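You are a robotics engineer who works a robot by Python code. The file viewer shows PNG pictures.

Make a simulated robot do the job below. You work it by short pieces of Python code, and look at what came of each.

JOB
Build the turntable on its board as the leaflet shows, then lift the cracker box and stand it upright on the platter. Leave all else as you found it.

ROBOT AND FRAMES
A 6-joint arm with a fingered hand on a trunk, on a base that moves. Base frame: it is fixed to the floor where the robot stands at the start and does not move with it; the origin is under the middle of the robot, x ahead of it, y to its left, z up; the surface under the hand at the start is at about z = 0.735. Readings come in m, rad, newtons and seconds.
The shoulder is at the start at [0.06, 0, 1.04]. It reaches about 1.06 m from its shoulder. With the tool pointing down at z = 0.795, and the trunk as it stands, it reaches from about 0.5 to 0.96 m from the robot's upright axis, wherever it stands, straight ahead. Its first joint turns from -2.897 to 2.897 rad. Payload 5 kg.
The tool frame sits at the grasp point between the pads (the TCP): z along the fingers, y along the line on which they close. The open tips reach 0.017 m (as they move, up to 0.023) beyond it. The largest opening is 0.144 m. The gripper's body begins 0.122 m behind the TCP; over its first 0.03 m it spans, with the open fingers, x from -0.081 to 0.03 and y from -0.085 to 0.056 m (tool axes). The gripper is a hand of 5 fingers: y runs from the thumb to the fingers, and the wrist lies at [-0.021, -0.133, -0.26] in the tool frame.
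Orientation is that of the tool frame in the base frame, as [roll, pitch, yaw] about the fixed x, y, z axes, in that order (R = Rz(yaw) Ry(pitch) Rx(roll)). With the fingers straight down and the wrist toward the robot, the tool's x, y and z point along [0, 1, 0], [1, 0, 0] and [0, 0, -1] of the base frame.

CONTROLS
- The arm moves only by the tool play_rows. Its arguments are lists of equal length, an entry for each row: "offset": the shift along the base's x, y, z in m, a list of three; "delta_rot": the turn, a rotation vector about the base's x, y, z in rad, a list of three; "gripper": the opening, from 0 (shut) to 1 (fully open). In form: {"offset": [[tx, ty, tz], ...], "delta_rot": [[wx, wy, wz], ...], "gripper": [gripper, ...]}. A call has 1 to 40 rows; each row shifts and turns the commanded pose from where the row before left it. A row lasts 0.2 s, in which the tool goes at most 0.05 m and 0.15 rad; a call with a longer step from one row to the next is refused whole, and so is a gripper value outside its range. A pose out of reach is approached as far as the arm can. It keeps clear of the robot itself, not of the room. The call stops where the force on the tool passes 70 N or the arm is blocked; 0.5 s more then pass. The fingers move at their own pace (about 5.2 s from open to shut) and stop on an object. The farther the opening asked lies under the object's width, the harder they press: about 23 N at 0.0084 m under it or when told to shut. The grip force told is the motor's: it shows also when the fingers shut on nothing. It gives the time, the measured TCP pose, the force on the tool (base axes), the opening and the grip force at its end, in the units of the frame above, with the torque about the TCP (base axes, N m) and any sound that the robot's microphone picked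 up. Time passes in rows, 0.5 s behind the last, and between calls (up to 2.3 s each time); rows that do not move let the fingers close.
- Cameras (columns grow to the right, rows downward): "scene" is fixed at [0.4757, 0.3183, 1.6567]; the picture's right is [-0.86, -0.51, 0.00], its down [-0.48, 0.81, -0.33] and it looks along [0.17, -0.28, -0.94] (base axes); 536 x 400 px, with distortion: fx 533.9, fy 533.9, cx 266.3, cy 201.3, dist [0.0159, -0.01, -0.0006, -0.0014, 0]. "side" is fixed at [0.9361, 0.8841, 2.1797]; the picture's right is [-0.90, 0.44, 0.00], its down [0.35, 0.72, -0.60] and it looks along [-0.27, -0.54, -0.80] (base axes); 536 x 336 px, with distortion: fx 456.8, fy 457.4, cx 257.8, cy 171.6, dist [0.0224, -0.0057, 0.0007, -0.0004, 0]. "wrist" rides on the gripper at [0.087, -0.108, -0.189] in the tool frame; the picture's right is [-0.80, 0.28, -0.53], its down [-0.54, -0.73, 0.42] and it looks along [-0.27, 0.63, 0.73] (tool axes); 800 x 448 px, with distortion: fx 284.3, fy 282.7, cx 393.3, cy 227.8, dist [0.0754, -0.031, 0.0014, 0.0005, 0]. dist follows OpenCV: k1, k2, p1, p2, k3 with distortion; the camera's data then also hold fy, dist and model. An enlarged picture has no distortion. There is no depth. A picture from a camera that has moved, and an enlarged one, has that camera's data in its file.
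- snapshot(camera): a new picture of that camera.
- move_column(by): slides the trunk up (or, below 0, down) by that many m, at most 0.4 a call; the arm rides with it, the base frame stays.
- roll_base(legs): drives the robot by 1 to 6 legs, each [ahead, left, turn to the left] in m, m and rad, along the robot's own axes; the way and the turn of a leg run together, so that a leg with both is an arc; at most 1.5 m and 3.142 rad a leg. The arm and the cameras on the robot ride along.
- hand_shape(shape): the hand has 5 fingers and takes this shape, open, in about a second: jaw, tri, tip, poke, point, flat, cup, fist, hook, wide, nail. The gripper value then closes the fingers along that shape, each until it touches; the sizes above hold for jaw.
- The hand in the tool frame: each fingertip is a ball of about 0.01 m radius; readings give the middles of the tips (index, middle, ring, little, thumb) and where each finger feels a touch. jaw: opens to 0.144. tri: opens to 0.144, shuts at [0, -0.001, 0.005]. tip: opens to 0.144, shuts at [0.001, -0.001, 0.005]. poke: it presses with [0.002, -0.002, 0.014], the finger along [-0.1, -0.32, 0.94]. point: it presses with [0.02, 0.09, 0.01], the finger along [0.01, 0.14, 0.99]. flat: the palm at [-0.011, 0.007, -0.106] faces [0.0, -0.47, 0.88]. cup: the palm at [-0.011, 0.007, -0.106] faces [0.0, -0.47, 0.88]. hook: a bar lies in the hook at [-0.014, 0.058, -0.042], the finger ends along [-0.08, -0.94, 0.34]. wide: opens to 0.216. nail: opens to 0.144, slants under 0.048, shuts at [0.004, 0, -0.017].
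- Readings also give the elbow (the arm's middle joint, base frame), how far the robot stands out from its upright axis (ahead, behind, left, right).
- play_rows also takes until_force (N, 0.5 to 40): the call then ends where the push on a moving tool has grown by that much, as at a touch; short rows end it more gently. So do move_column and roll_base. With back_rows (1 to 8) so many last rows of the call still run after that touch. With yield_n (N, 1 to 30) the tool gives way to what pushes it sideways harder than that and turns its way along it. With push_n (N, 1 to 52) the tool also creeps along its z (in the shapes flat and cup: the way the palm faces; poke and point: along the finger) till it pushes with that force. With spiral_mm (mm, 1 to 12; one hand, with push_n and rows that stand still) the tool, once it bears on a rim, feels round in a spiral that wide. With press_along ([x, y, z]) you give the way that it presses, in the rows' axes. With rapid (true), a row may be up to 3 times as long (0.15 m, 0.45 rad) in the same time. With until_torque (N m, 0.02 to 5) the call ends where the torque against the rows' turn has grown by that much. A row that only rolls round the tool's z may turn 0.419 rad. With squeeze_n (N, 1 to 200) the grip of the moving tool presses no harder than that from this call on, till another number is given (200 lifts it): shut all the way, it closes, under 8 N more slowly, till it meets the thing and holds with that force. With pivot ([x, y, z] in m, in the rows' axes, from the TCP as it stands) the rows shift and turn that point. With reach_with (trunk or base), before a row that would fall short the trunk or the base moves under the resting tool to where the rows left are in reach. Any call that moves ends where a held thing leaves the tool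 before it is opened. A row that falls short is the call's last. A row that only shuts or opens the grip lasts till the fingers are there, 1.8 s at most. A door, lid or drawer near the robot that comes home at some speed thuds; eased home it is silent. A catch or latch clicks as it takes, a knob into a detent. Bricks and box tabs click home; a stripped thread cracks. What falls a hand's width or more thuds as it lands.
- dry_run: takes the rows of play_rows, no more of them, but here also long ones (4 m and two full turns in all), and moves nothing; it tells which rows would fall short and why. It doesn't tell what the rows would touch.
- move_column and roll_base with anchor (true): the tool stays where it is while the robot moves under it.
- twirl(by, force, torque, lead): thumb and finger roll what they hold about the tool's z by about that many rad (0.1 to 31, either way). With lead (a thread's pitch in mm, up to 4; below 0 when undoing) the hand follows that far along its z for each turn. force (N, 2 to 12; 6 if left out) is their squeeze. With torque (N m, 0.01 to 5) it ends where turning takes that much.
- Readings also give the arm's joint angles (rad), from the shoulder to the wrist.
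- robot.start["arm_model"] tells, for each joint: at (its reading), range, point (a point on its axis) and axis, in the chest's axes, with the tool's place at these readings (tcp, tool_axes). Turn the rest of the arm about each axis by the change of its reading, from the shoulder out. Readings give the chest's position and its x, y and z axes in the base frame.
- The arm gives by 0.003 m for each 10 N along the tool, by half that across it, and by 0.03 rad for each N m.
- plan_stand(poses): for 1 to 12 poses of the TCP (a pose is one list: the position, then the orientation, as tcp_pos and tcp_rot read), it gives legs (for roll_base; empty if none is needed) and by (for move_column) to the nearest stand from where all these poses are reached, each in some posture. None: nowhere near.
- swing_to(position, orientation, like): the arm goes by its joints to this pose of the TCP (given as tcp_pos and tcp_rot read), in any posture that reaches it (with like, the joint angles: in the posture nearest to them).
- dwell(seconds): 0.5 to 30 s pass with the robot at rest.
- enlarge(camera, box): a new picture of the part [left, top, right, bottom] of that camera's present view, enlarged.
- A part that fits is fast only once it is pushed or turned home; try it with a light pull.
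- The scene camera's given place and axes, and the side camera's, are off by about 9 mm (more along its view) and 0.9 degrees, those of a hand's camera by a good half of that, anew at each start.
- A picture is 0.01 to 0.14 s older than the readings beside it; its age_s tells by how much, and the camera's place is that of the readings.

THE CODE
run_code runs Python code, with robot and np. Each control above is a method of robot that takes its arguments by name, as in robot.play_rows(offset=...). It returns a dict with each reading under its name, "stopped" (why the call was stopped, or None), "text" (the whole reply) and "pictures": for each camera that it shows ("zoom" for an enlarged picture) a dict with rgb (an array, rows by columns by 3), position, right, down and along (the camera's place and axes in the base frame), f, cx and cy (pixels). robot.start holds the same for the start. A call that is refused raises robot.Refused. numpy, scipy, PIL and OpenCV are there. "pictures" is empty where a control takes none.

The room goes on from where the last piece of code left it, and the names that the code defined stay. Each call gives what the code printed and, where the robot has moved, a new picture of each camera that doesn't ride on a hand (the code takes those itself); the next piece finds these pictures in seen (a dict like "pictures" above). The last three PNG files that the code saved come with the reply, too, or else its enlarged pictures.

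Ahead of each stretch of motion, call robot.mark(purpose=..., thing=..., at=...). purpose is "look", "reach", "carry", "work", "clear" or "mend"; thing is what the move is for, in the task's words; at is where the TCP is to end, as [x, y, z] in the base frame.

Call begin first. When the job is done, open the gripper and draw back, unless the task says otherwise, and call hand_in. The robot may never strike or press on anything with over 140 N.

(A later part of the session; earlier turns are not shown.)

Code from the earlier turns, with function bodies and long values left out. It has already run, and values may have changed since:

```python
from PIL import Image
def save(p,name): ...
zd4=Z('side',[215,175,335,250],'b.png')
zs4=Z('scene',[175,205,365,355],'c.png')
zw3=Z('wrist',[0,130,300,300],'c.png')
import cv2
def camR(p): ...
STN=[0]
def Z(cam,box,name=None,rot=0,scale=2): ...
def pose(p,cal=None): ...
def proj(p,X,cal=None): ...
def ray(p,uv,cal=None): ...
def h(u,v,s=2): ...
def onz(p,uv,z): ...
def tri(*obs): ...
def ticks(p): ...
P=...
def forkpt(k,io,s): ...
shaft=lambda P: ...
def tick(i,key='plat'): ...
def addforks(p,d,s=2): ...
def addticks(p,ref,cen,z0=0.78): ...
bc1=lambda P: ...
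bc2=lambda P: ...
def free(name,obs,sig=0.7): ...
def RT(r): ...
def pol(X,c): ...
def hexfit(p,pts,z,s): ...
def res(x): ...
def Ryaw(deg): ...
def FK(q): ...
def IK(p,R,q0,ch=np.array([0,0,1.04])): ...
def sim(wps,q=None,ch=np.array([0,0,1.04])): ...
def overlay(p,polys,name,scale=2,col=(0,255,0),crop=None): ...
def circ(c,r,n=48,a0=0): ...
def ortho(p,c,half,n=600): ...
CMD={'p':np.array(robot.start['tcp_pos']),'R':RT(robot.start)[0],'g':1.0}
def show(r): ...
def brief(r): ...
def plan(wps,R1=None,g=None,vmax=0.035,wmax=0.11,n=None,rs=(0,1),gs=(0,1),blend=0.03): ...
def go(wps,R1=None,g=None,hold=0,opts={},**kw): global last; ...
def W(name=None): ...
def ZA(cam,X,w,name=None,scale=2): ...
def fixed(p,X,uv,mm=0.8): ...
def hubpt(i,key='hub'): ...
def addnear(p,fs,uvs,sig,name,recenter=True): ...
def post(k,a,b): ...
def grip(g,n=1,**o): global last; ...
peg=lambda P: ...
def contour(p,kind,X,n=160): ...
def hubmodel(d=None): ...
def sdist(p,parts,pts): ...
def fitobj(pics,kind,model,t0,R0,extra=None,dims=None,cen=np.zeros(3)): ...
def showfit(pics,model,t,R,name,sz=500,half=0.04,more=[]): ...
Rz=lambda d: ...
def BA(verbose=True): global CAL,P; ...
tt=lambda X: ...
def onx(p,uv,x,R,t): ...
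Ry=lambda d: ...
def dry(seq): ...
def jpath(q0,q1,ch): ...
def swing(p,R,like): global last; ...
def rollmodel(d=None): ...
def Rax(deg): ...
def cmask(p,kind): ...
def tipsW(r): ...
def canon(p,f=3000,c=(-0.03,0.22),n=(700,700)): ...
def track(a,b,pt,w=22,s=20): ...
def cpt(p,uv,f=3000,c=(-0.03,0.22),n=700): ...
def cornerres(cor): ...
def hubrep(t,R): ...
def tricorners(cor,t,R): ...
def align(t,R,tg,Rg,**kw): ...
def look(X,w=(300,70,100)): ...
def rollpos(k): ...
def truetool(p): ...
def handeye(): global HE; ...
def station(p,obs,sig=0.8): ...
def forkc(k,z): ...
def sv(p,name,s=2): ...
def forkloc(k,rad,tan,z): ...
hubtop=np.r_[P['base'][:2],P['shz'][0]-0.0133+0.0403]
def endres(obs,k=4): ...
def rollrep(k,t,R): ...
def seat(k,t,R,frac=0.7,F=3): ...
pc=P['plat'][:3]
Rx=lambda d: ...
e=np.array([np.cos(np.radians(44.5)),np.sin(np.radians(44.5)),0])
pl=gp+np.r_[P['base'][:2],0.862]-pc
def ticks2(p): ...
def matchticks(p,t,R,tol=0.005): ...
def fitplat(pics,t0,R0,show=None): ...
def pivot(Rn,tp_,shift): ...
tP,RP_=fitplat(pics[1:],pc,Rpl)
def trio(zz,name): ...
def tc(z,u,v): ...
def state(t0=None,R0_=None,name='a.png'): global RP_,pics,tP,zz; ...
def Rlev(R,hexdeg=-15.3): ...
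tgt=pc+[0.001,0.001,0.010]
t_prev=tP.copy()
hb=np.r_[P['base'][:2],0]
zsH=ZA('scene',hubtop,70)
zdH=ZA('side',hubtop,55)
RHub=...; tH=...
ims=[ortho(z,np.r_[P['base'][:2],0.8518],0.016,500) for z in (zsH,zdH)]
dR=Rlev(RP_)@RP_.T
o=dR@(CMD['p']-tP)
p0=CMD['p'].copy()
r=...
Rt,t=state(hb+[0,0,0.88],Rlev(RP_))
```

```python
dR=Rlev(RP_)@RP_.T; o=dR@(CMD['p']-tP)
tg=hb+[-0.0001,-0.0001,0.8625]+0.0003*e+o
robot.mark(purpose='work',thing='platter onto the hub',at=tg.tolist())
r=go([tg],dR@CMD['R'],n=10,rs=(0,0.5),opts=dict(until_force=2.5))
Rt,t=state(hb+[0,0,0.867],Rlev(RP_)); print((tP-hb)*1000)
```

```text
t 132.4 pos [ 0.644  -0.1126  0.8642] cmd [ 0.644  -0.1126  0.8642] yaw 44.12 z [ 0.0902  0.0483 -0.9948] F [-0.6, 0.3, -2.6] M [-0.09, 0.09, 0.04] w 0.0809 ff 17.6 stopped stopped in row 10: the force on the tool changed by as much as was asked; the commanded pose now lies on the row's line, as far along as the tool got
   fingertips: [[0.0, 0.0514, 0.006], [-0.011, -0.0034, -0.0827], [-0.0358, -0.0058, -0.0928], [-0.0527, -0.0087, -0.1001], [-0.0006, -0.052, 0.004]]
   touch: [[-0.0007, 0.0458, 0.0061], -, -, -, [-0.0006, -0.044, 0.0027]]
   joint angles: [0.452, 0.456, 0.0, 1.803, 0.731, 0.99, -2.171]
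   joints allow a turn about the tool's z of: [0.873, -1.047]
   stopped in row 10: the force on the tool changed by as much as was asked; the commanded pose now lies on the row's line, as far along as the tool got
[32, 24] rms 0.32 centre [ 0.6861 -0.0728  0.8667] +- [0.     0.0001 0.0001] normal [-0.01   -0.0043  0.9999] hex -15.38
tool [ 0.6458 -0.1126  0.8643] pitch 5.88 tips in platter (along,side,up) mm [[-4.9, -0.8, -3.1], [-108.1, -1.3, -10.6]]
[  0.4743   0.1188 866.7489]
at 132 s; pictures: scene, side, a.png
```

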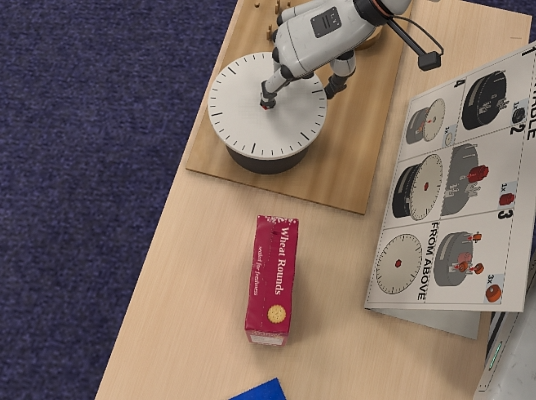

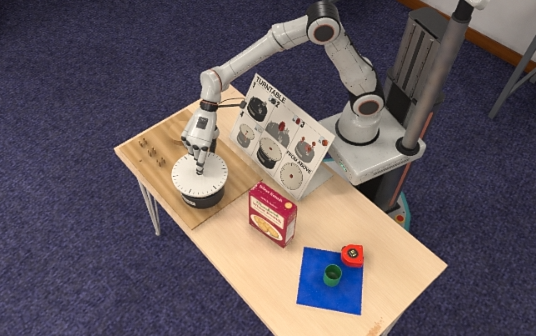

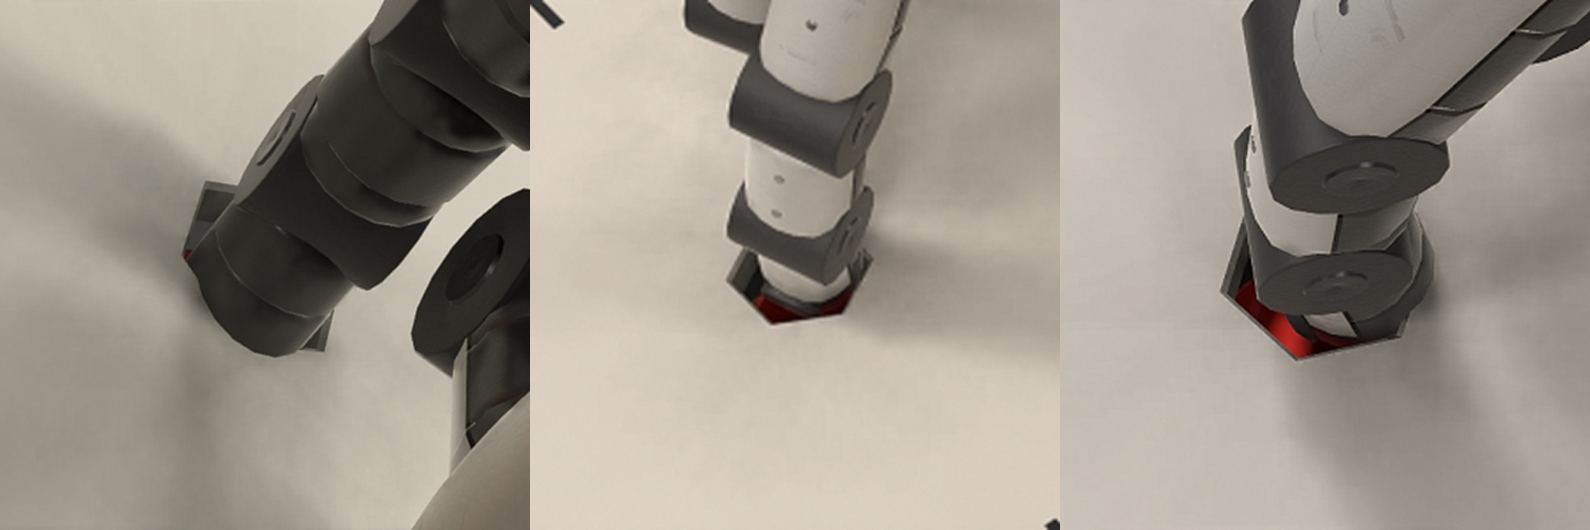

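```python
CMD['p']=t.copy()
Rn=CMD['R']@Rx(-2.0); tg=pivot(Rn,np.array([0,0.056,0.014]),[0,0,0.0])
r=go([tg],Rn,n=4,opts=dict(squeeze_n=11))
Rt,t=state(name=None); print((tP-hb)*1000)
if np.linalg.norm((tP-RP_[:,2]*0.0105-hb)[:2])<0.0011:
    r=grip(0.0,4,squeeze_n=3)
    Rt,t=state(tP-[0,0,0.007],Rlev(RP_)); print((tP-hb)*1000)
```

```text
t 133.6 pos [ 0.6447 -0.1133  0.8622] cmd [ 0.6456 -0.1128  0.8623] yaw 44.08 z [ 0.1089  0.0718 -0.9915] F [0.1, 0.4, -2.2] M [-0.04, 0.09, -0.03] w 0.0817 ff 11.3 stopped None
   fingertips: [[0.0002, 0.0523, 0.006], [-0.011, -0.0034, -0.0827], [-0.0358, -0.0058, -0.0928], [-0.0527, -0.0087, -0.1001], [0.0017, -0.0525, 0.0041]]
   touch: [[-0.0001, 0.047, 0.007], -, -, -, [-0.0003, -0.044, 0.0026]]
   joint angles: [0.466, 0.463, 0.0, 1.812, 0.773, 1.005, -2.225]
   joints allow a turn about the tool's z of: [0.873, -1.047]
[32, 24] rms 0.31 centre [ 0.686  -0.0737  0.8665] +- [0.     0.0001 0.0001] normal [-0.0241 -0.0291  0.9993] hex -15.99
tool [ 0.6456 -0.1131  0.8627] pitch 7.37 tips in platter (along,side,up) mm [[-3.9, -0.2, -2.9], [-108.5, 1.4, -10.6]]
[  0.376   -0.7247 866.509 ]
t 134.9 pos [ 0.6436 -0.1132  0.8617] cmd [ 0.6456 -0.1128  0.8623] yaw 44.02 z [ 0.114   0.0779 -0.9904] F [-2.1, -1.7, 0.4] M [0.04, -0.09, -0.04] w 0.0797 ff 3.1 stopped None
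   mean force: [-0.79, -1.26, -0.28]
   fingertips: [[0.0, 0.0492, 0.0062], [-0.0127, -0.0054, -0.0778], [-0.0353, -0.0082, -0.088], [-0.052, -0.0095, -0.0962], [0.0, -0.0522, 0.005]]
   touch: [[0.0006, 0.0441, 0.0123], -, -, -, [-0.0014, -0.0431, 0.0056]]
   joint angles: [0.468, 0.461, 0.0, 1.815, 0.778, 1.009, -2.231]
   joints allow a turn about the tool's z of: [0.873, -1.047]
[32, 26] rms 0.29 centre [ 0.6872 -0.0718  0.8556] +- [0.     0.     0.0001] normal [0.072  0.0181 0.9972] hex -15.36
tool [ 0.6455 -0.113   0.8633] pitch 7.75 tips in platter (along,side,up) mm [[-9.6, -0.5, 7.6], [-109.2, -0.5, -11.3]]
[  1.55     1.1758 855.6281]
at 135 s; pictures: scene, side, a.png
```

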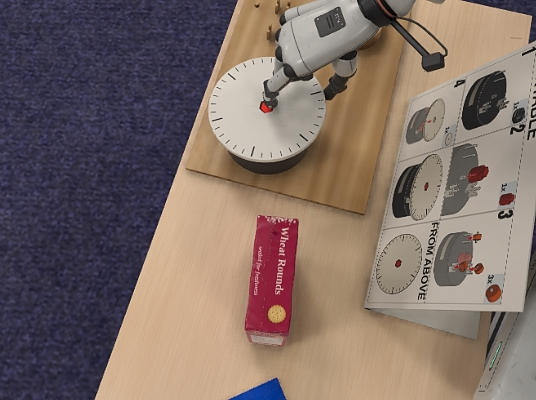

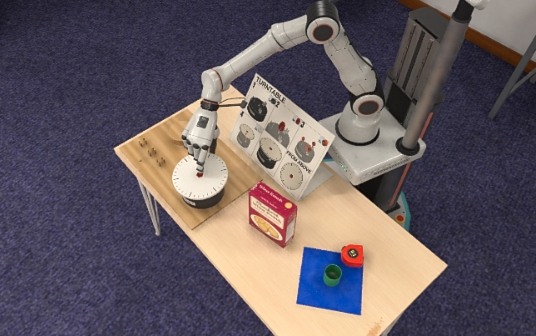

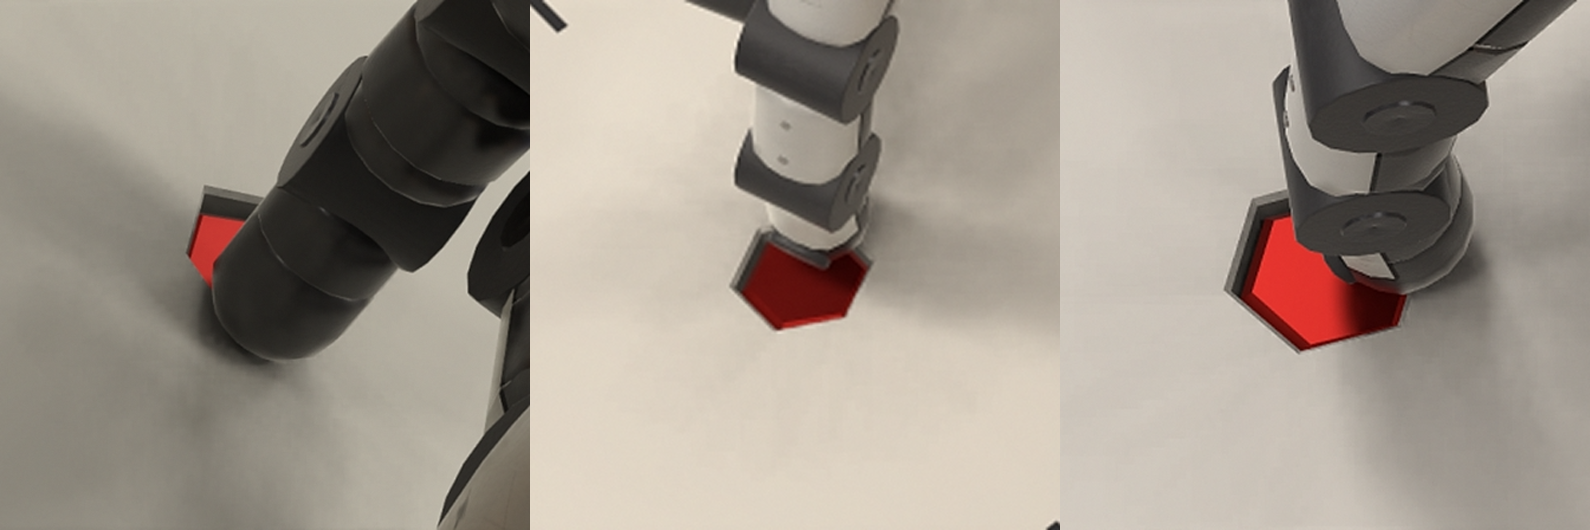

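```python
Rn=CMD['R']@Rx(-4.5); tg=pivot(Rn,np.array([0,0.052,0.014]),[0,0,0.001]-0.001*e)
rows,p,R,g=plan([tg],Rn,n=6); rows['gripper']=[0,0,0,0,0.62,0.66]
for k in range(2): rows['offset'].append([0,0,0]);rows['delta_rot'].append([0,0,0]);rows['gripper'].append(0.66)
r=robot.play_rows(**rows); CMD.update(p=p,R=R,g=0.66); last=r; STN[0]+=1; brief(r)
Rt,t=state(hb+[0,0,0.854],Rlev(RP_)); print((tP-hb)*1000)
```

```text
t 137.1 pos [ 0.6435 -0.1143  0.8592] cmd [ 0.6447 -0.1139  0.8591] yaw 44.13 z [ 0.1642  0.118  -0.9793] F [-0.2, -0.9, -0.3] M [0.02, 0.0, 0.04] w 0.0955 ff 0.1 stopped None
   mean force: [0.15, -0.06, 0.15]
   fingertips: [[0.0003, 0.0575, 0.006], [-0.0128, -0.0046, -0.0667], [-0.0356, -0.0098, -0.0797], [-0.0519, -0.0105, -0.0879], [0.0006, -0.0591, 0.0037]]
   joint angles: [0.499, 0.473, 0.0, 1.841, 0.869, 1.042, -2.356]
   joints allow a turn about the tool's z of: [1.047, -0.873]
[32, 25] rms 0.33 centre [ 0.6862 -0.0722  0.8532] +- [0.     0.0001 0.0001] normal [ 0.001  -0.0002  1.    ] hex -15.04
tool [ 0.6451 -0.114   0.8594] pitch 11.64 tips in platter (along,side,up) mm [[-1.0, -1.4, 12.0], [-115.7, -1.0, -9.5]]
[  0.5849   0.7028 853.1839]
at 137 s; pictures: scene, side, a.png
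```

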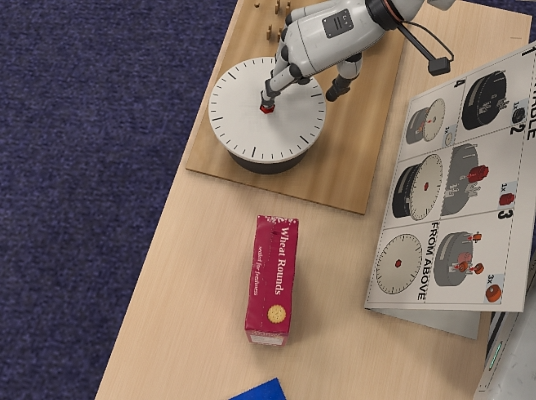

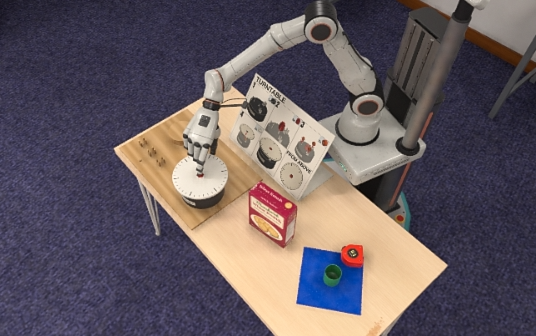

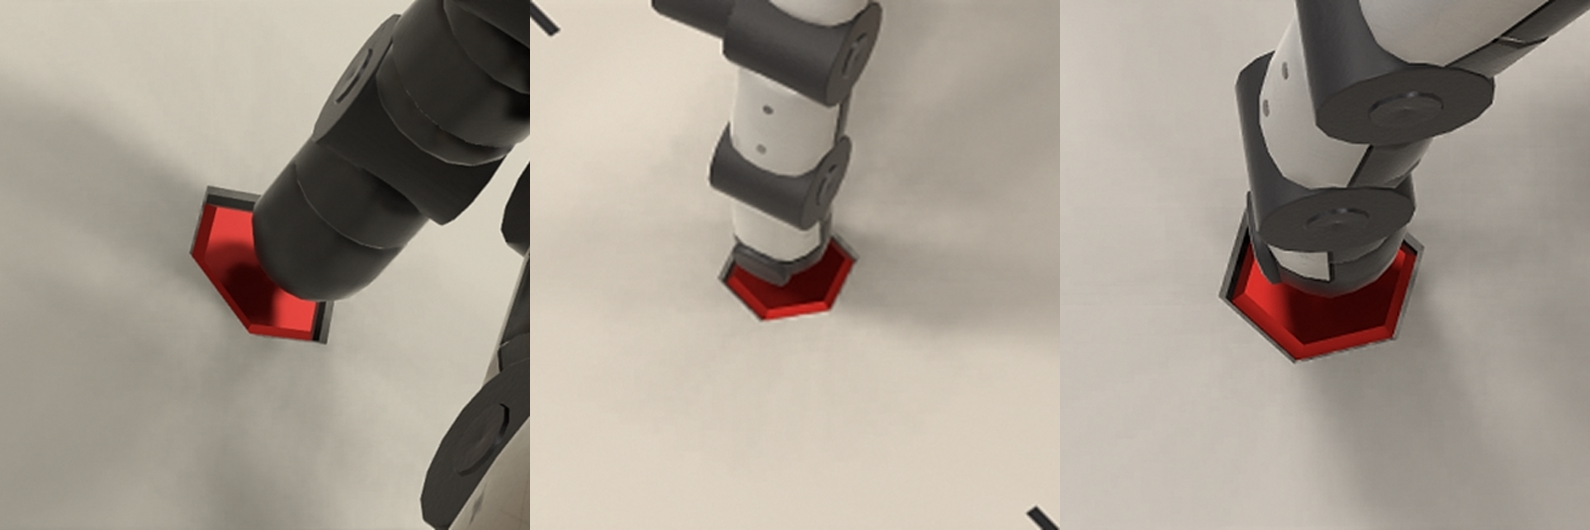

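```python
zt=np.mean([P[k][2] for k in ('d1','d2','d3')])
Cn=np.array([onz(zs4,h(*uv),zt) for uv in [(470,53),(689,73),(635,676),(400,657)]]); print(Cn)
bcen=Cn.mean(0); L=(Cn[3]+Cn[2]-Cn[0]-Cn[1])/2; Wv=(Cn[0]+Cn[3]-Cn[1]-Cn[2])/2; by=np.degrees(np.arctan2(L[1],L[0]))-90; print(bcen,np.linalg.norm(L),np.linalg.norm(Wv),by)
print([onz(zd4,h(*uv),0.7365) for uv in [(305,429),(611,649),(703,548)]],[onz(zw3,h(*uv),0.7365) for uv in [(511,224),(607,36)]])
RB=Ryaw(by); bin_=np.array([-0.006,-0.0005,-0.036]); gb=bcen-RB@bin_; pb=np.r_[tP[:2],tP[2]+zt-0.7365]-RB@bin_; print(gb,pb)
dry([(CMD['p']+[0,0,0.06],CMD['R']),(gb+[0,0,0.08],RB),(gb,RB),(gb+[0,0,0.145],RB),(pb+[0,0,0.025],RB),(pb,RB)])
zsb=Z('scene',[175,205,365,355]); overlay(zsb,[Cn],'a.png',1)
```

```text
[[0.5875 0.1273 0.9451]
 [0.5347 0.1033 0.9451]
 [0.4716 0.246  0.9451]
 [0.524  0.2708 0.9451]]
[0.5294 0.1869 0.9451] 0.15651867184679055 0.05800922909091197 23.864553293620915
[array([0.5885, 0.1261, 0.7365]), array([0.5236, 0.2697, 0.7365]), array([0.4691, 0.2466, 0.7365])] [array([0.5348, 0.1012, 0.7365]), array([0.5875, 0.1249, 0.7365])]
[0.5275 0.1925 0.9091] [ 0.6842 -0.0665  1.0257]
every row is in reach
fingertips at the last pose, as now bent (base frame): [[0.735, -0.044, 1.019], [0.683, -0.08, 1.092], [0.688, -0.103, 1.104], [0.693, -0.118, 1.113], [0.629, -0.09, 1.021]]
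[ 0.5   0.38 -0.    1.81  0.76  1.11 -2.24] 0.0 step 0.01 j6 1.05 elbow [ 0.2092 -0.081   1.3538] wr [ 0.5225 -0.2516  1.1473]
[-0.33 -0.15  0.    2.18 -0.02  0.55 -0.32] 0.0 step 0.2 j6 0.52 elbow [ 0.0494 -0.0044  1.396 ] wr [0.4142 0.119  1.2493]
[-0.33 -0.03 -0.    2.28  0.14  0.3  -0.36] 0.0 step 0.02 j6 0.3 elbow [0.0876 0.0086 1.3951] wr [0.4141 0.119  1.1693]
[-0.33 -0.2  -0.    2.06 -0.1   0.74 -0.34] 0.0 step 0.03 j6 0.33 elbow [ 0.0313 -0.0105  1.3948] wr [0.4142 0.119  1.3143]
[ 0.27  0.24 -0.    1.58  0.25  1.01 -1.21] 0.0 step 0.08 j6 0.75 elbow [ 0.1783 -0.0325  1.3749] wr [ 0.5709 -0.1401  1.311 ]
[ 0.27  0.25 -0.    1.63  0.3   0.95 -1.23] 0.0 step 0.0 j6 0.95 elbow [ 0.1825 -0.0336  1.3733] wr [ 0.5709 -0.1401  1.286 ]
at 137 s; pictures: scene, side, a.png
```

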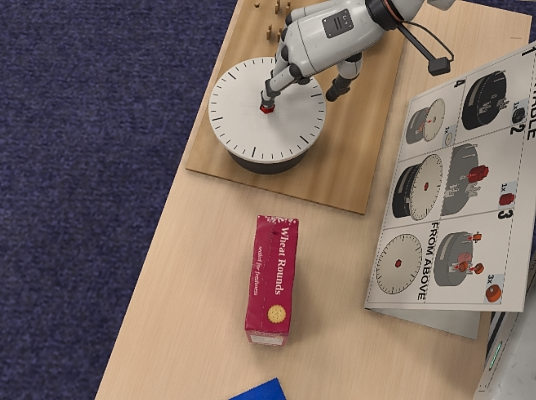

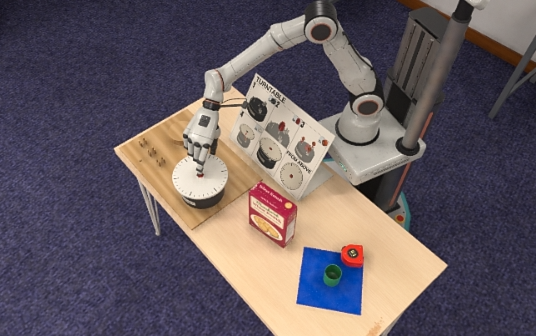

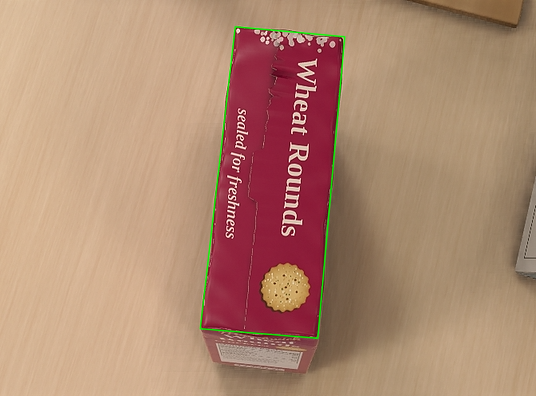

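```python
p0=CMD['p'].copy()
robot.mark(purpose='reach',thing='cracker box',at=gb.tolist())
r=go([p0+[0,0,0.07],[0.60,-0.01,0.995],gb+[0,0,0.08]],RB,0.95,vmax=0.036,blend=0.04,rs=(0.1,0.85),gs=(0.25,1))
r=robot.hand_shape(shape='jaw'); CMD['g']=1.0; last=r; STN[0]+=1
pp=[ZA('side',tP,80),ZA('scene',tP,160,'b.png')]; tP,RP_=fitplat(pp,tP,RP_)
r=go([gb],None,0.56,n=12); print(tipsW(r)-bcen,((tipsW(r)-bcen)@RB))
W('a.png'); ZA('side',bcen,130,'c.png')
```

```text
t 141.8 pos [0.5254 0.1903 0.9877] cmd [0.5275 0.1925 0.9891] yaw 23.79 z [-0.0018  0.0025 -1.    ] F [0.2, -0.3, 0.1] M [0.0, 0.0, -0.01] w 0.1326 ff 0.0 stopped None
   fingertips: [[0.0005, 0.0774, 0.0051], [-0.0128, -0.0046, -0.0667], [-0.0356, -0.0098, -0.0797], [-0.052, -0.0116, -0.0879], [-0.0002, -0.0806, 0.0035]]
   joint angles: [-0.319, -0.148, 0.0, 2.182, 0.0, 0.541, -0.337]
   joints allow a turn about the tool's z of: [0.0, 0.0]
[36, 36] rms 0.23 centre [ 0.6863 -0.0722  0.8531] +- [0.     0.     0.0001] normal [0.0011 0.0006 1.    ] hex -15.04
t 147.7 pos [0.5257 0.1935 0.9088] cmd [0.5275 0.1925 0.9091] yaw 23.9 z [-0.0004  0.002  -1.    ] F [-0.2, 0.6, 1.1] M [0.01, 0.03, -0.01] w 0.082 ff 0.2 stopped None
   fingertips: [[0.0081, 0.0513, 0.005], [-0.015, 0.0525, 0.0048], [-0.0393, 0.0516, 0.0], [-0.0593, 0.0541, -0.0169], [-0.0008, -0.0516, 0.0043]]
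   joint angles: [-0.323, -0.033, 0.0, 2.283, 0.164, 0.295, -0.379]
   joints allow a turn about the tool's z of: [0.0, 0.0]
[[ 0.0399  0.0349 -0.0412]
 [ 0.0503  0.0142 -0.0411]
 [ 0.0594 -0.0084 -0.0363]
 [ 0.0698 -0.0257 -0.0195]
 [-0.0506 -0.015  -0.0406]] [[ 0.0157  0.0506  0.0412]
 [-0.0074  0.0518  0.0411]
 [-0.0317  0.0509  0.0363]
 [-0.0517  0.0534  0.0195]
 [ 0.0068 -0.0523  0.0406]]
at 148 s; pictures: scene, side, b.png, a.png, c.png
```

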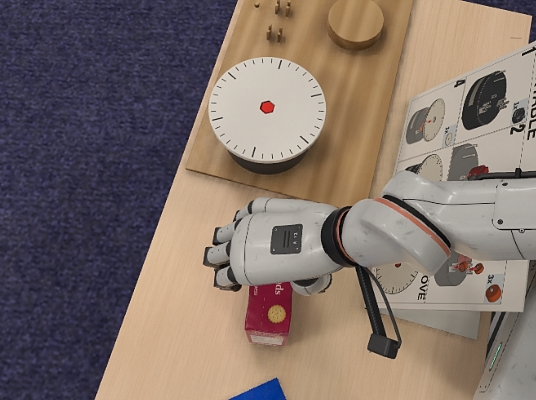

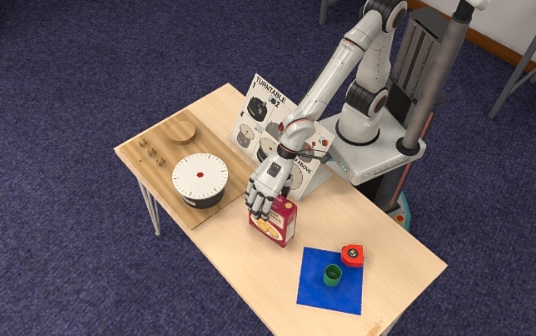

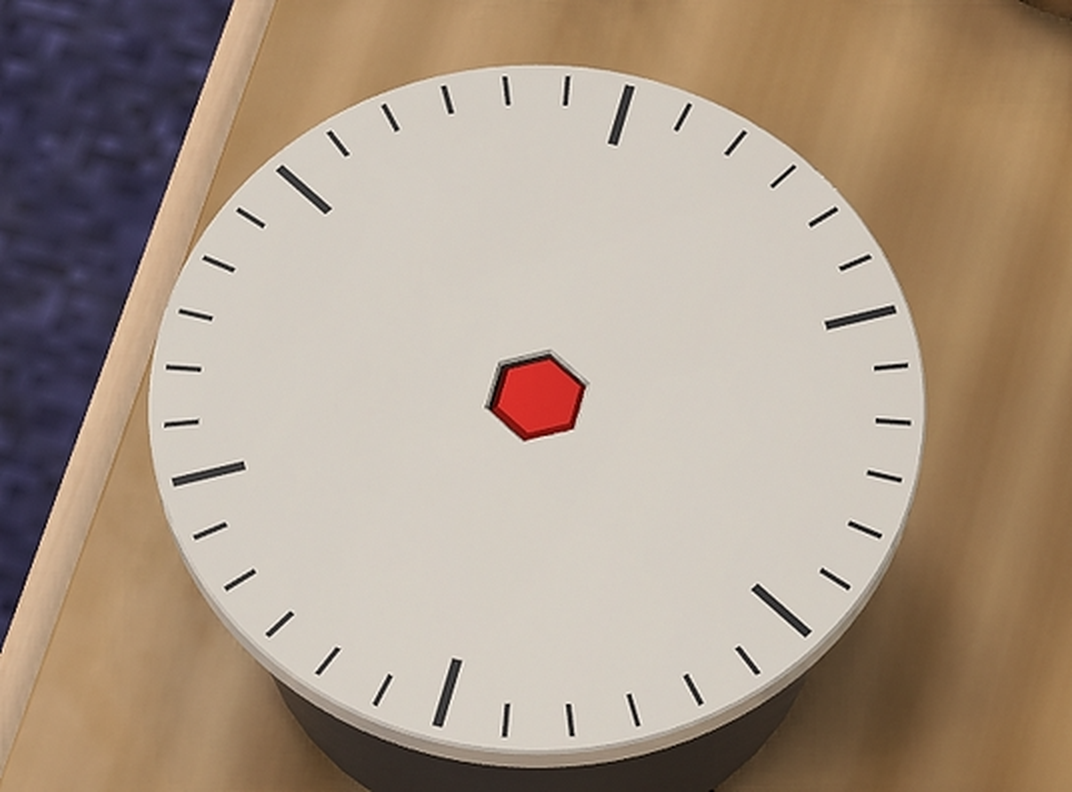

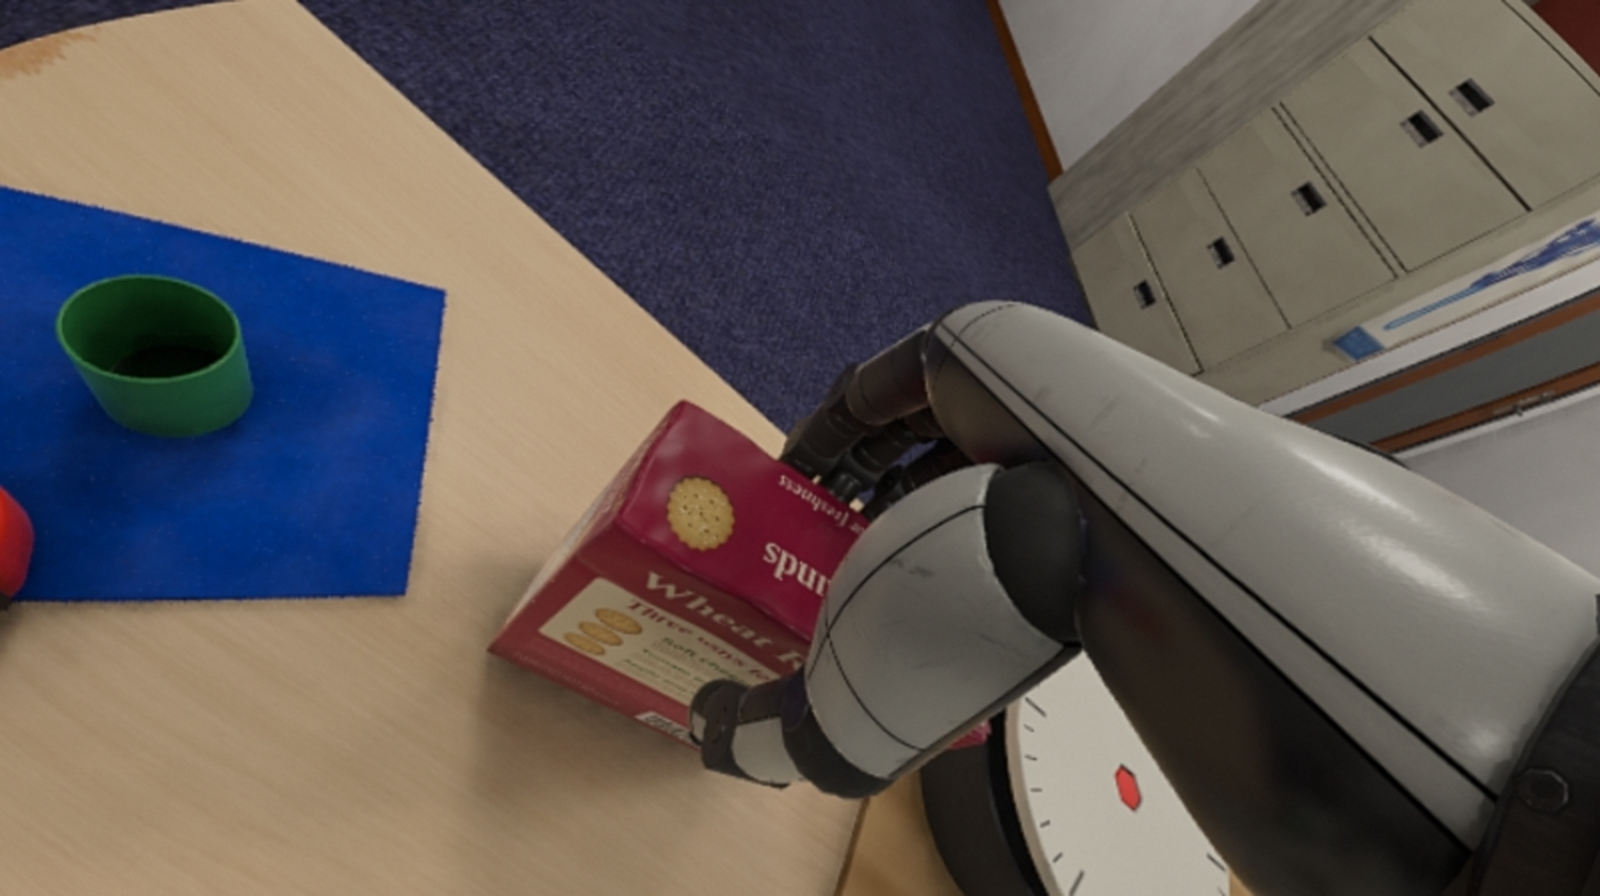

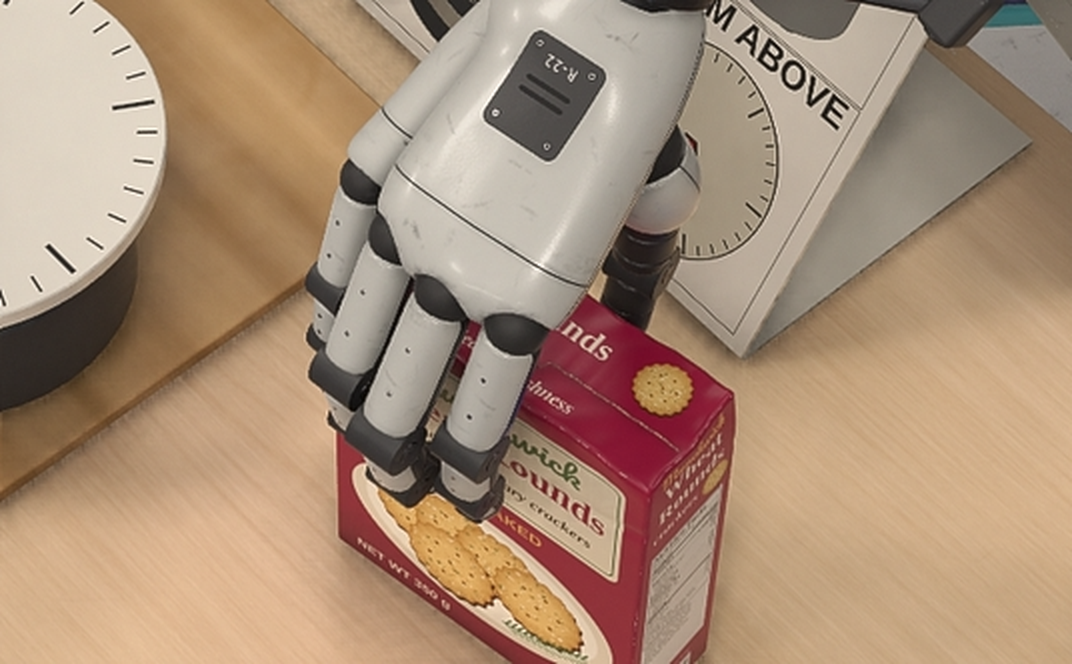

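```python
ref=[ZA('side',bcen-[0,0,0.09],110),ZA('scene',bcen,190)]
r=grip(0.0,3,squeeze_n=14)
if 0.045<r['grip_width']<0.062:
    robot.mark(purpose='carry',thing='cracker box',at=pb.tolist())
    r=go([CMD['p']+[0,0,0.012]],n=3)
HB=zt-0.7365
def boxpts(top,R): return [top+np.array([[a*0.0783,b*0.029,c] for a,b in ((1,1),(1,-1),(-1,-1),(-1,1))])@R.T for c in (0,HB)]
z1=ZA('side',bcen-[0,0,0.09],110); overlay(z1,boxpts(bcen+[0,0,0.0105],RB),'a.png',2)
z2=W(); overlay(z2,boxpts(bcen+[0,0,0.0105],RB),'b.png',2,crop=(400,300,1200,850))
```

```text
t 149.8 pos [0.5259 0.1937 0.909 ] cmd [0.5275 0.1925 0.9091] yaw 23.96 z [-0.0022  0.0034 -1.    ] F [-0.7, -0.6, 0.6] M [0.09, 0.0, 0.05] w 0.0542 ff 14.2 stopped None
   mean force: [-0.08, 0.04, 0.1]
   fingertips: [[0.0095, 0.0358, 0.0056], [-0.0156, 0.0365, 0.0054], [-0.0404, 0.0359, 0.0004], [-0.0601, 0.0356, -0.0176], [0.0002, -0.0406, 0.0042]]
   touch: [[0.0092, 0.0275, 0.0066], [-0.0165, 0.028, 0.0047], [-0.0388, 0.028, 0.0001], [-0.0599, 0.0283, -0.0176], [-0.0002, -0.0309, 0.0043]]
   joint angles: [-0.321, -0.033, 0.0, 2.281, 0.171, 0.295, -0.387]
   joints allow a turn about the tool's z of: [0.0, 0.0]
t 150.8 pos [0.5266 0.1933 0.9204] cmd [0.5275 0.1925 0.9211] yaw 23.9 z [-0.0022  0.0034 -1.    ] F [-0.3, 0.4, -4.1] M [0.03, 0.01, -0.04] w 0.0542 ff 14.0 stopped None
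   fingertips: [[0.0095, 0.0358, 0.0056], [-0.0156, 0.0365, 0.0054], [-0.0388, 0.0361, -0.0002], [-0.0601, 0.0356, -0.0176], [0.0007, -0.0404, 0.0045]]
   touch: [[0.0088, 0.0289, 0.0065], [-0.0161, 0.0271, 0.0052], [-0.0393, 0.0278, 0.0002], -, [0.0011, -0.0305, 0.004]]
   joint angles: [-0.321, -0.058, 0.0, 2.271, 0.131, 0.333, -0.365]
   joints allow a turn about the tool's z of: [0.0, 0.0]
at 151 s; pictures: scene, side, a.png, b.png
```

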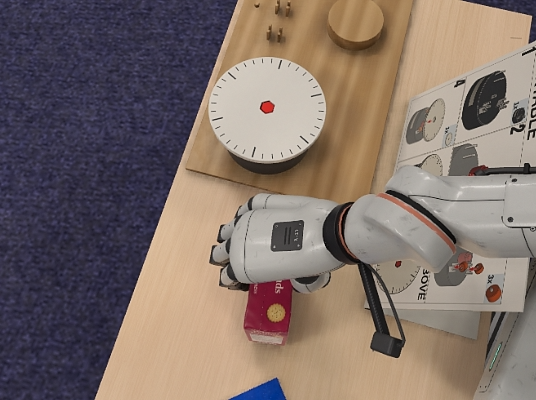

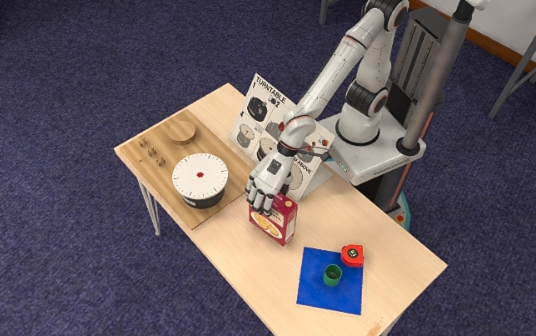

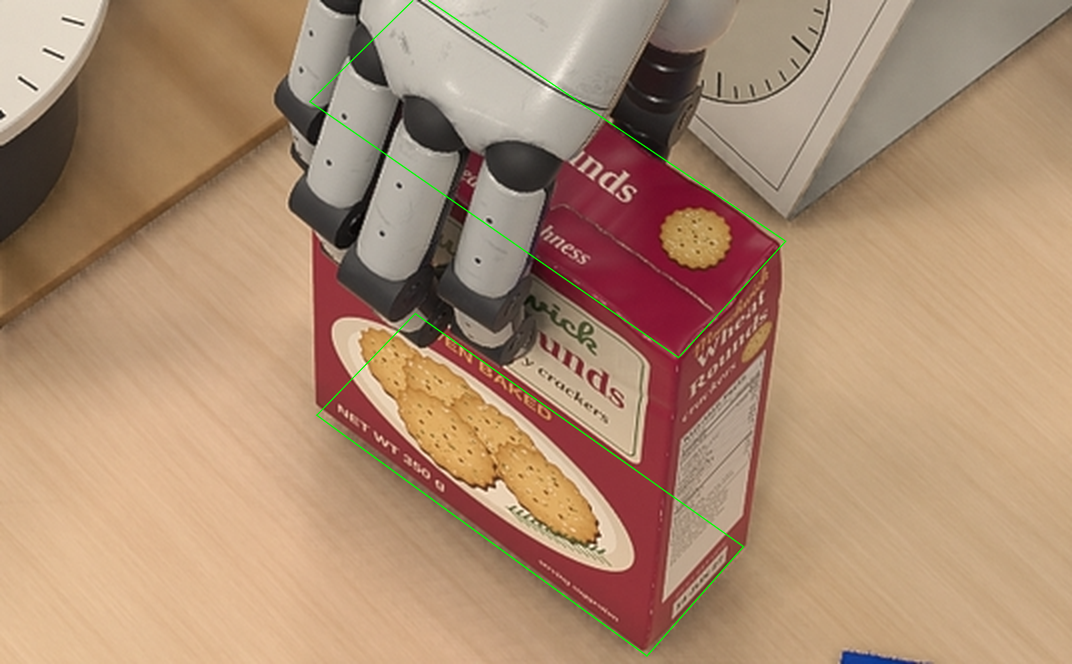

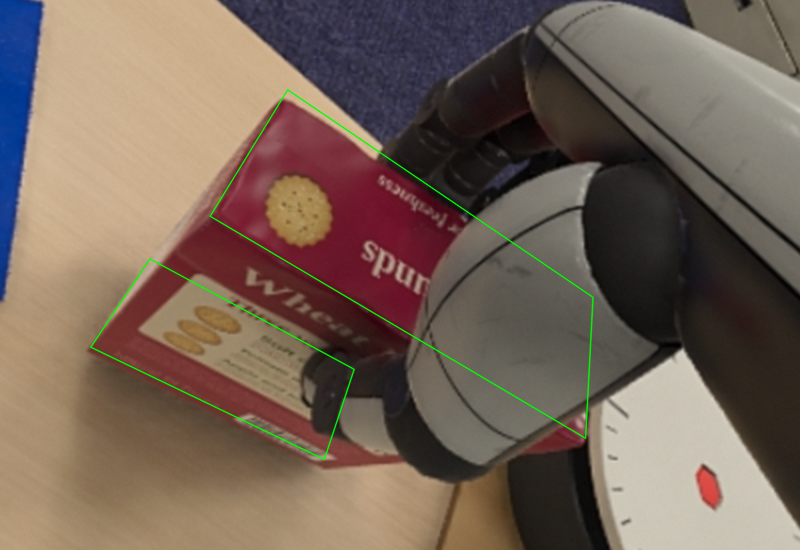

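```python
pb=np.r_[tP[:2],tP[2]+HB]-RB@bin_
robot.mark(purpose='carry',thing='cracker box',at=pb.tolist())
r=go([np.r_[gb[:2]+[0.008,-0.015],1.058],np.r_[pb[:2]+[-0.01,0.016],1.056],pb+[0,0,0.011]],vmax=0.03,blend=0.07)
top=np.r_[tP[:2],tP[2]+HB+0.010]
z1=ZA('side',top-[0,0,0.12],150); overlay(z1,boxpts(top,RB),'a.png',2)
z2=ZA('scene',top-[0,0,0.1],240); overlay(z2,boxpts(top,RB),'b.png',2)
z3=W(); overlay(z3,boxpts(top,RB),'c.png',2,crop=(300,300,1100,880))
```

```text
t 155.7 pos [ 0.6833 -0.0676  1.0339] cmd [ 0.6843 -0.0665  1.0367] yaw 23.79 z [-0.0005 -0.0002 -1.    ] F [-0.7, -0.1, -4.1] M [-0.01, 0.0, 0.04] w 0.0537 ff 14.5 stopped None
   fingertips: [[0.0095, 0.0358, 0.0056], [-0.0153, 0.0372, 0.0067], [-0.0391, 0.0373, 0.0002], [-0.0609, 0.0371, -0.0179], [-0.0001, -0.0401, 0.0037]]
   touch: [[0.0093, 0.0277, 0.0064], [-0.0147, 0.0278, 0.006], [-0.038, 0.0286, 0.0001], [-0.0601, 0.0294, -0.0172], [0.0, -0.0314, 0.0041]]
   joint angles: [0.271, 0.243, 0.0, 1.613, 0.279, 0.974, -1.218]
   joints allow a turn about the tool's z of: [2.618, -1.396]
at 156 s; pictures: scene, side, a.png, b.png, c.png
```

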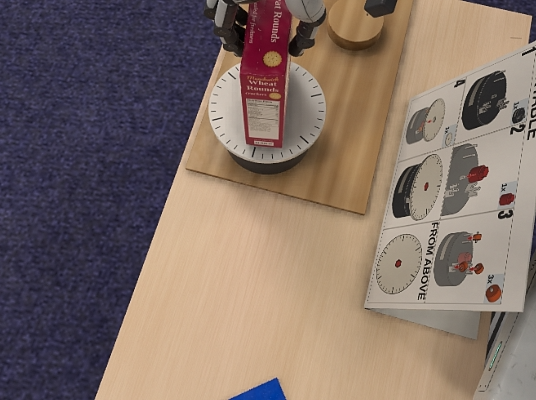

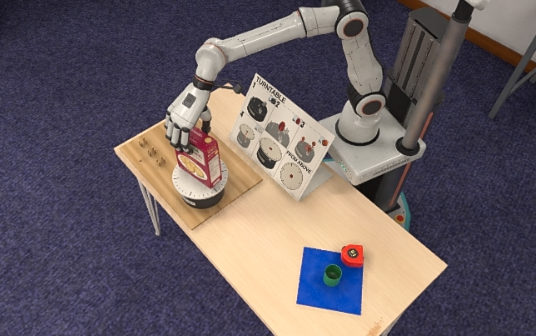

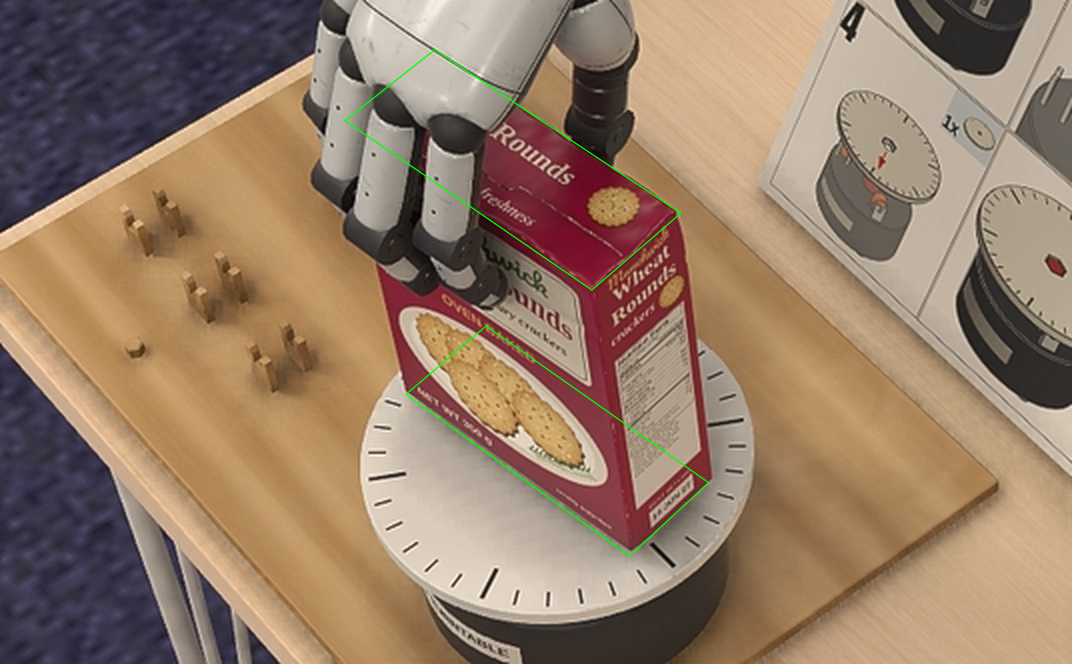

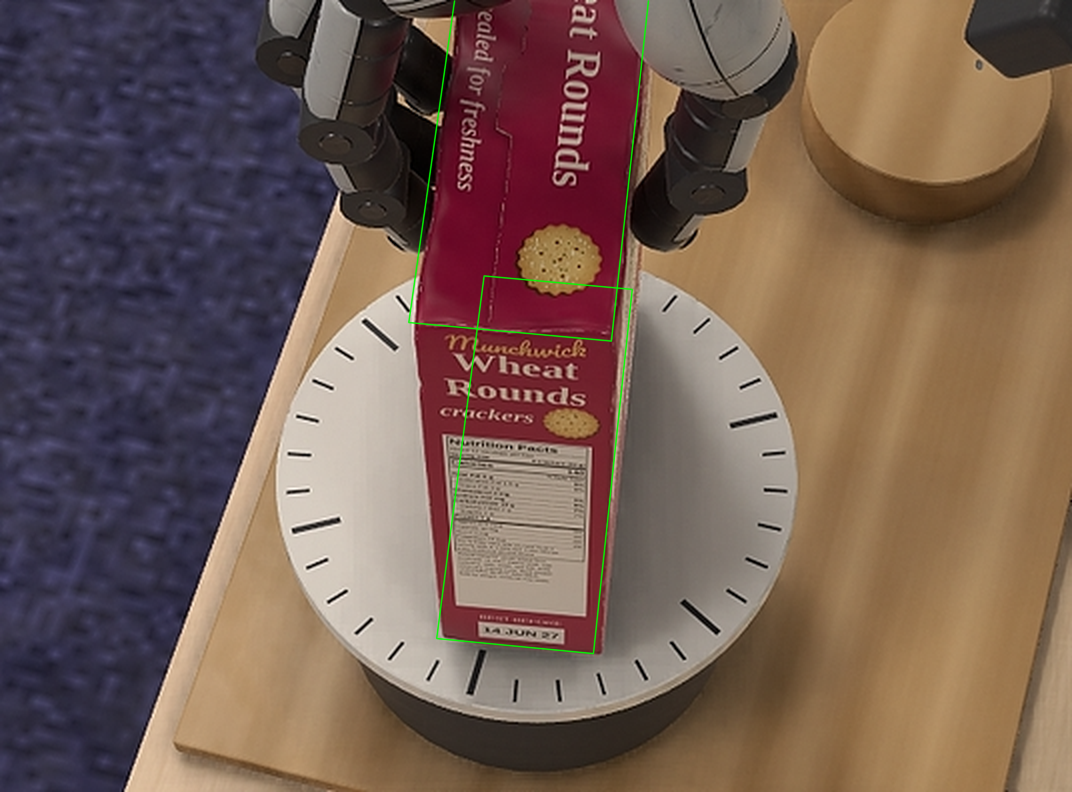

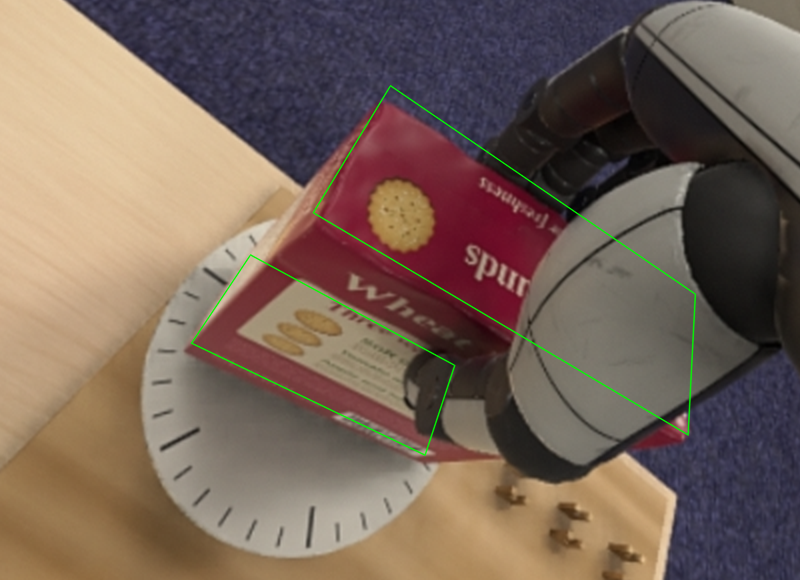

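```python
tg=pb+[0.0012,0.0006,-0.004]
robot.mark(purpose='carry',thing='cracker box',at=(tg+[0,0,0.004]).tolist())
r=go([tg],n=8,opts=dict(until_force=5))
pp=[ZA('side',tP,80),ZA('scene',tP,160,'b.png',1)]; fitplat(pp,tP,RP_); print(pb)
```

```text
t 157.7 pos [ 0.6851 -0.0678  1.0255] cmd [ 0.6851 -0.0678  1.0255] yaw 23.79 z [-0.0011 -0.0016 -1.    ] F [-1.3, 0.5, -2.2] M [0.02, -0.02, 0.01] w 0.0541 ff 14.2 stopped stopped in row 8: the force on the tool changed by as much as was asked; the commanded pose now lies on the row's line, as far along as the tool got
   fingertips: [[0.0071, 0.037, 0.0045], [-0.015, 0.0358, 0.0064], [-0.039, 0.0365, -0.0003], [-0.0601, 0.0362, -0.0178], [-0.0001, -0.0401, 0.0037]]
   touch: [[0.0084, 0.0271, 0.0049], [-0.0146, 0.0281, 0.0063], [-0.0386, 0.0281, 0.0001], -, [-0.0001, -0.0307, 0.0037]]
   joint angles: [0.267, 0.251, 0.0, 1.623, 0.291, 0.951, -1.22]
   joints allow a turn about the tool's z of: [2.793, -1.396]
   stopped in row 8: the force on the tool changed by as much as was asked; the commanded pose now lies on the row's line, as far along as the tool got
[23, 28] rms 0.3 centre [ 0.6864 -0.0723  0.8531] +- [0.     0.0001 0.0001] normal [ 0.001  -0.0007  1.    ] hex -15.08
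[ 0.6843 -0.0665  1.0257]
at 158 s; pictures: scene, side, b.png
```

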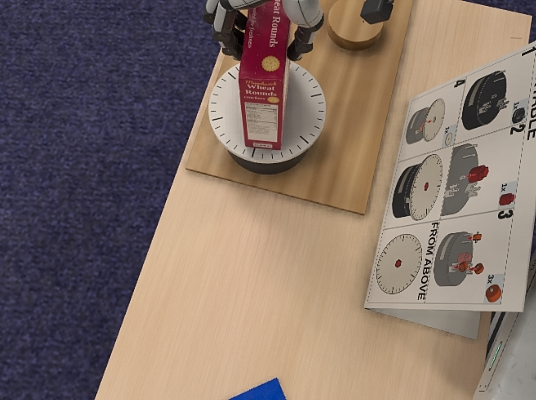

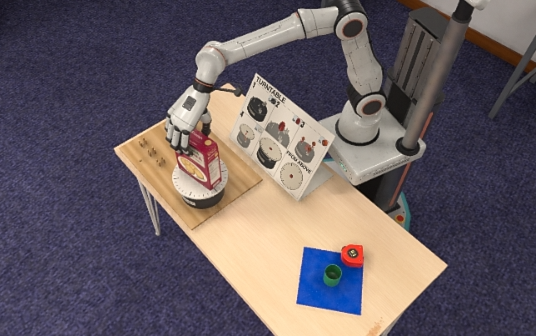

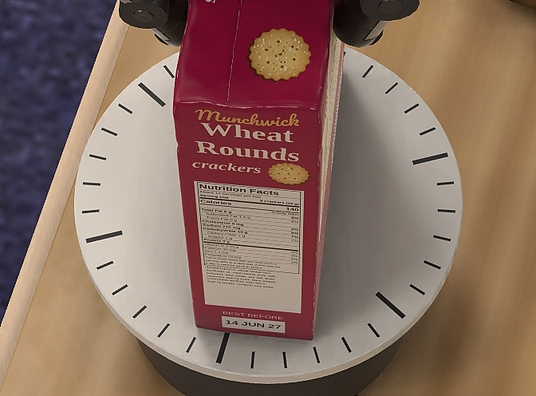

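```python
tg=np.array([0.58,-0.23,1.15])
robot.mark(purpose='clear',thing='cracker box',at=tg.tolist())
r=grip(0.57,1)
r=go([CMD['p']+[0,0,0.115],tg],None,1.0,vmax=0.032,blend=0.04)
pp=[ZA('side',tP,80),ZA('scene',tP,160)]; fitplat(pp,tP,RP_)
top=np.r_[tP[:2],tP[2]+HB]
z1=ZA('side',top-[0,0,0.15],170); overlay(z1,boxpts(top,RB),'a.png',2)
z2=ZA('scene',top-[0,0,0.1],240); overlay(z2,boxpts(top,RB),'b.png',2)
z3=W('c.png')
```

```text
t 159.9 pos [ 0.6849 -0.0665  1.026 ] cmd [ 0.6851 -0.0678  1.0255] yaw 23.79 z [-0.0001 -0.0012 -1.    ] F [0.4, 0.2, 0.2] M [0.0, -0.04, -0.02] w 0.081 ff 0.1 stopped None
   mean force: [-0.16, 0.04, -0.34]
   fingertips: [[0.0092, 0.0499, 0.0061], [-0.0143, 0.0511, 0.006], [-0.0388, 0.0518, 0.0016], [-0.06, 0.0536, -0.017], [-0.0005, -0.0519, 0.004]]
   joint angles: [0.265, 0.251, 0.0, 1.625, 0.293, 0.949, -1.22]
   joints allow a turn about the tool's z of: [2.793, -1.396]
t 163.4 pos [ 0.5786 -0.2296  1.1505] cmd [ 0.58 -0.23  1.15] yaw 23.79 z [-0.0001 -0.0012 -1.    ] F [-0.7, 0.1, 0.4] M [-0.03, 0.01, 0.03] w 0.1373 ff 0.1 stopped None
   fingertips: [[0.0074, 0.0812, 0.0038], [-0.0147, 0.0824, 0.0057], [-0.0392, 0.0833, 0.0006], [-0.0607, 0.0763, -0.0246], [-0.0001, -0.083, 0.0024]]
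   joint angles: [0.641, 0.154, 0.0, 1.445, 0.157, 1.478, -1.59]
   joints allow a turn about the tool's z of: [2.793, -1.047]
[23, 28] rms 0.3 centre [ 0.6864 -0.0724  0.853 ] +- [0.     0.0001 0.0001] normal [ 0.0006 -0.0009  1.    ] hex -15.05
at 168 s; pictures: scene, side, a.png, b.png, c.png
```

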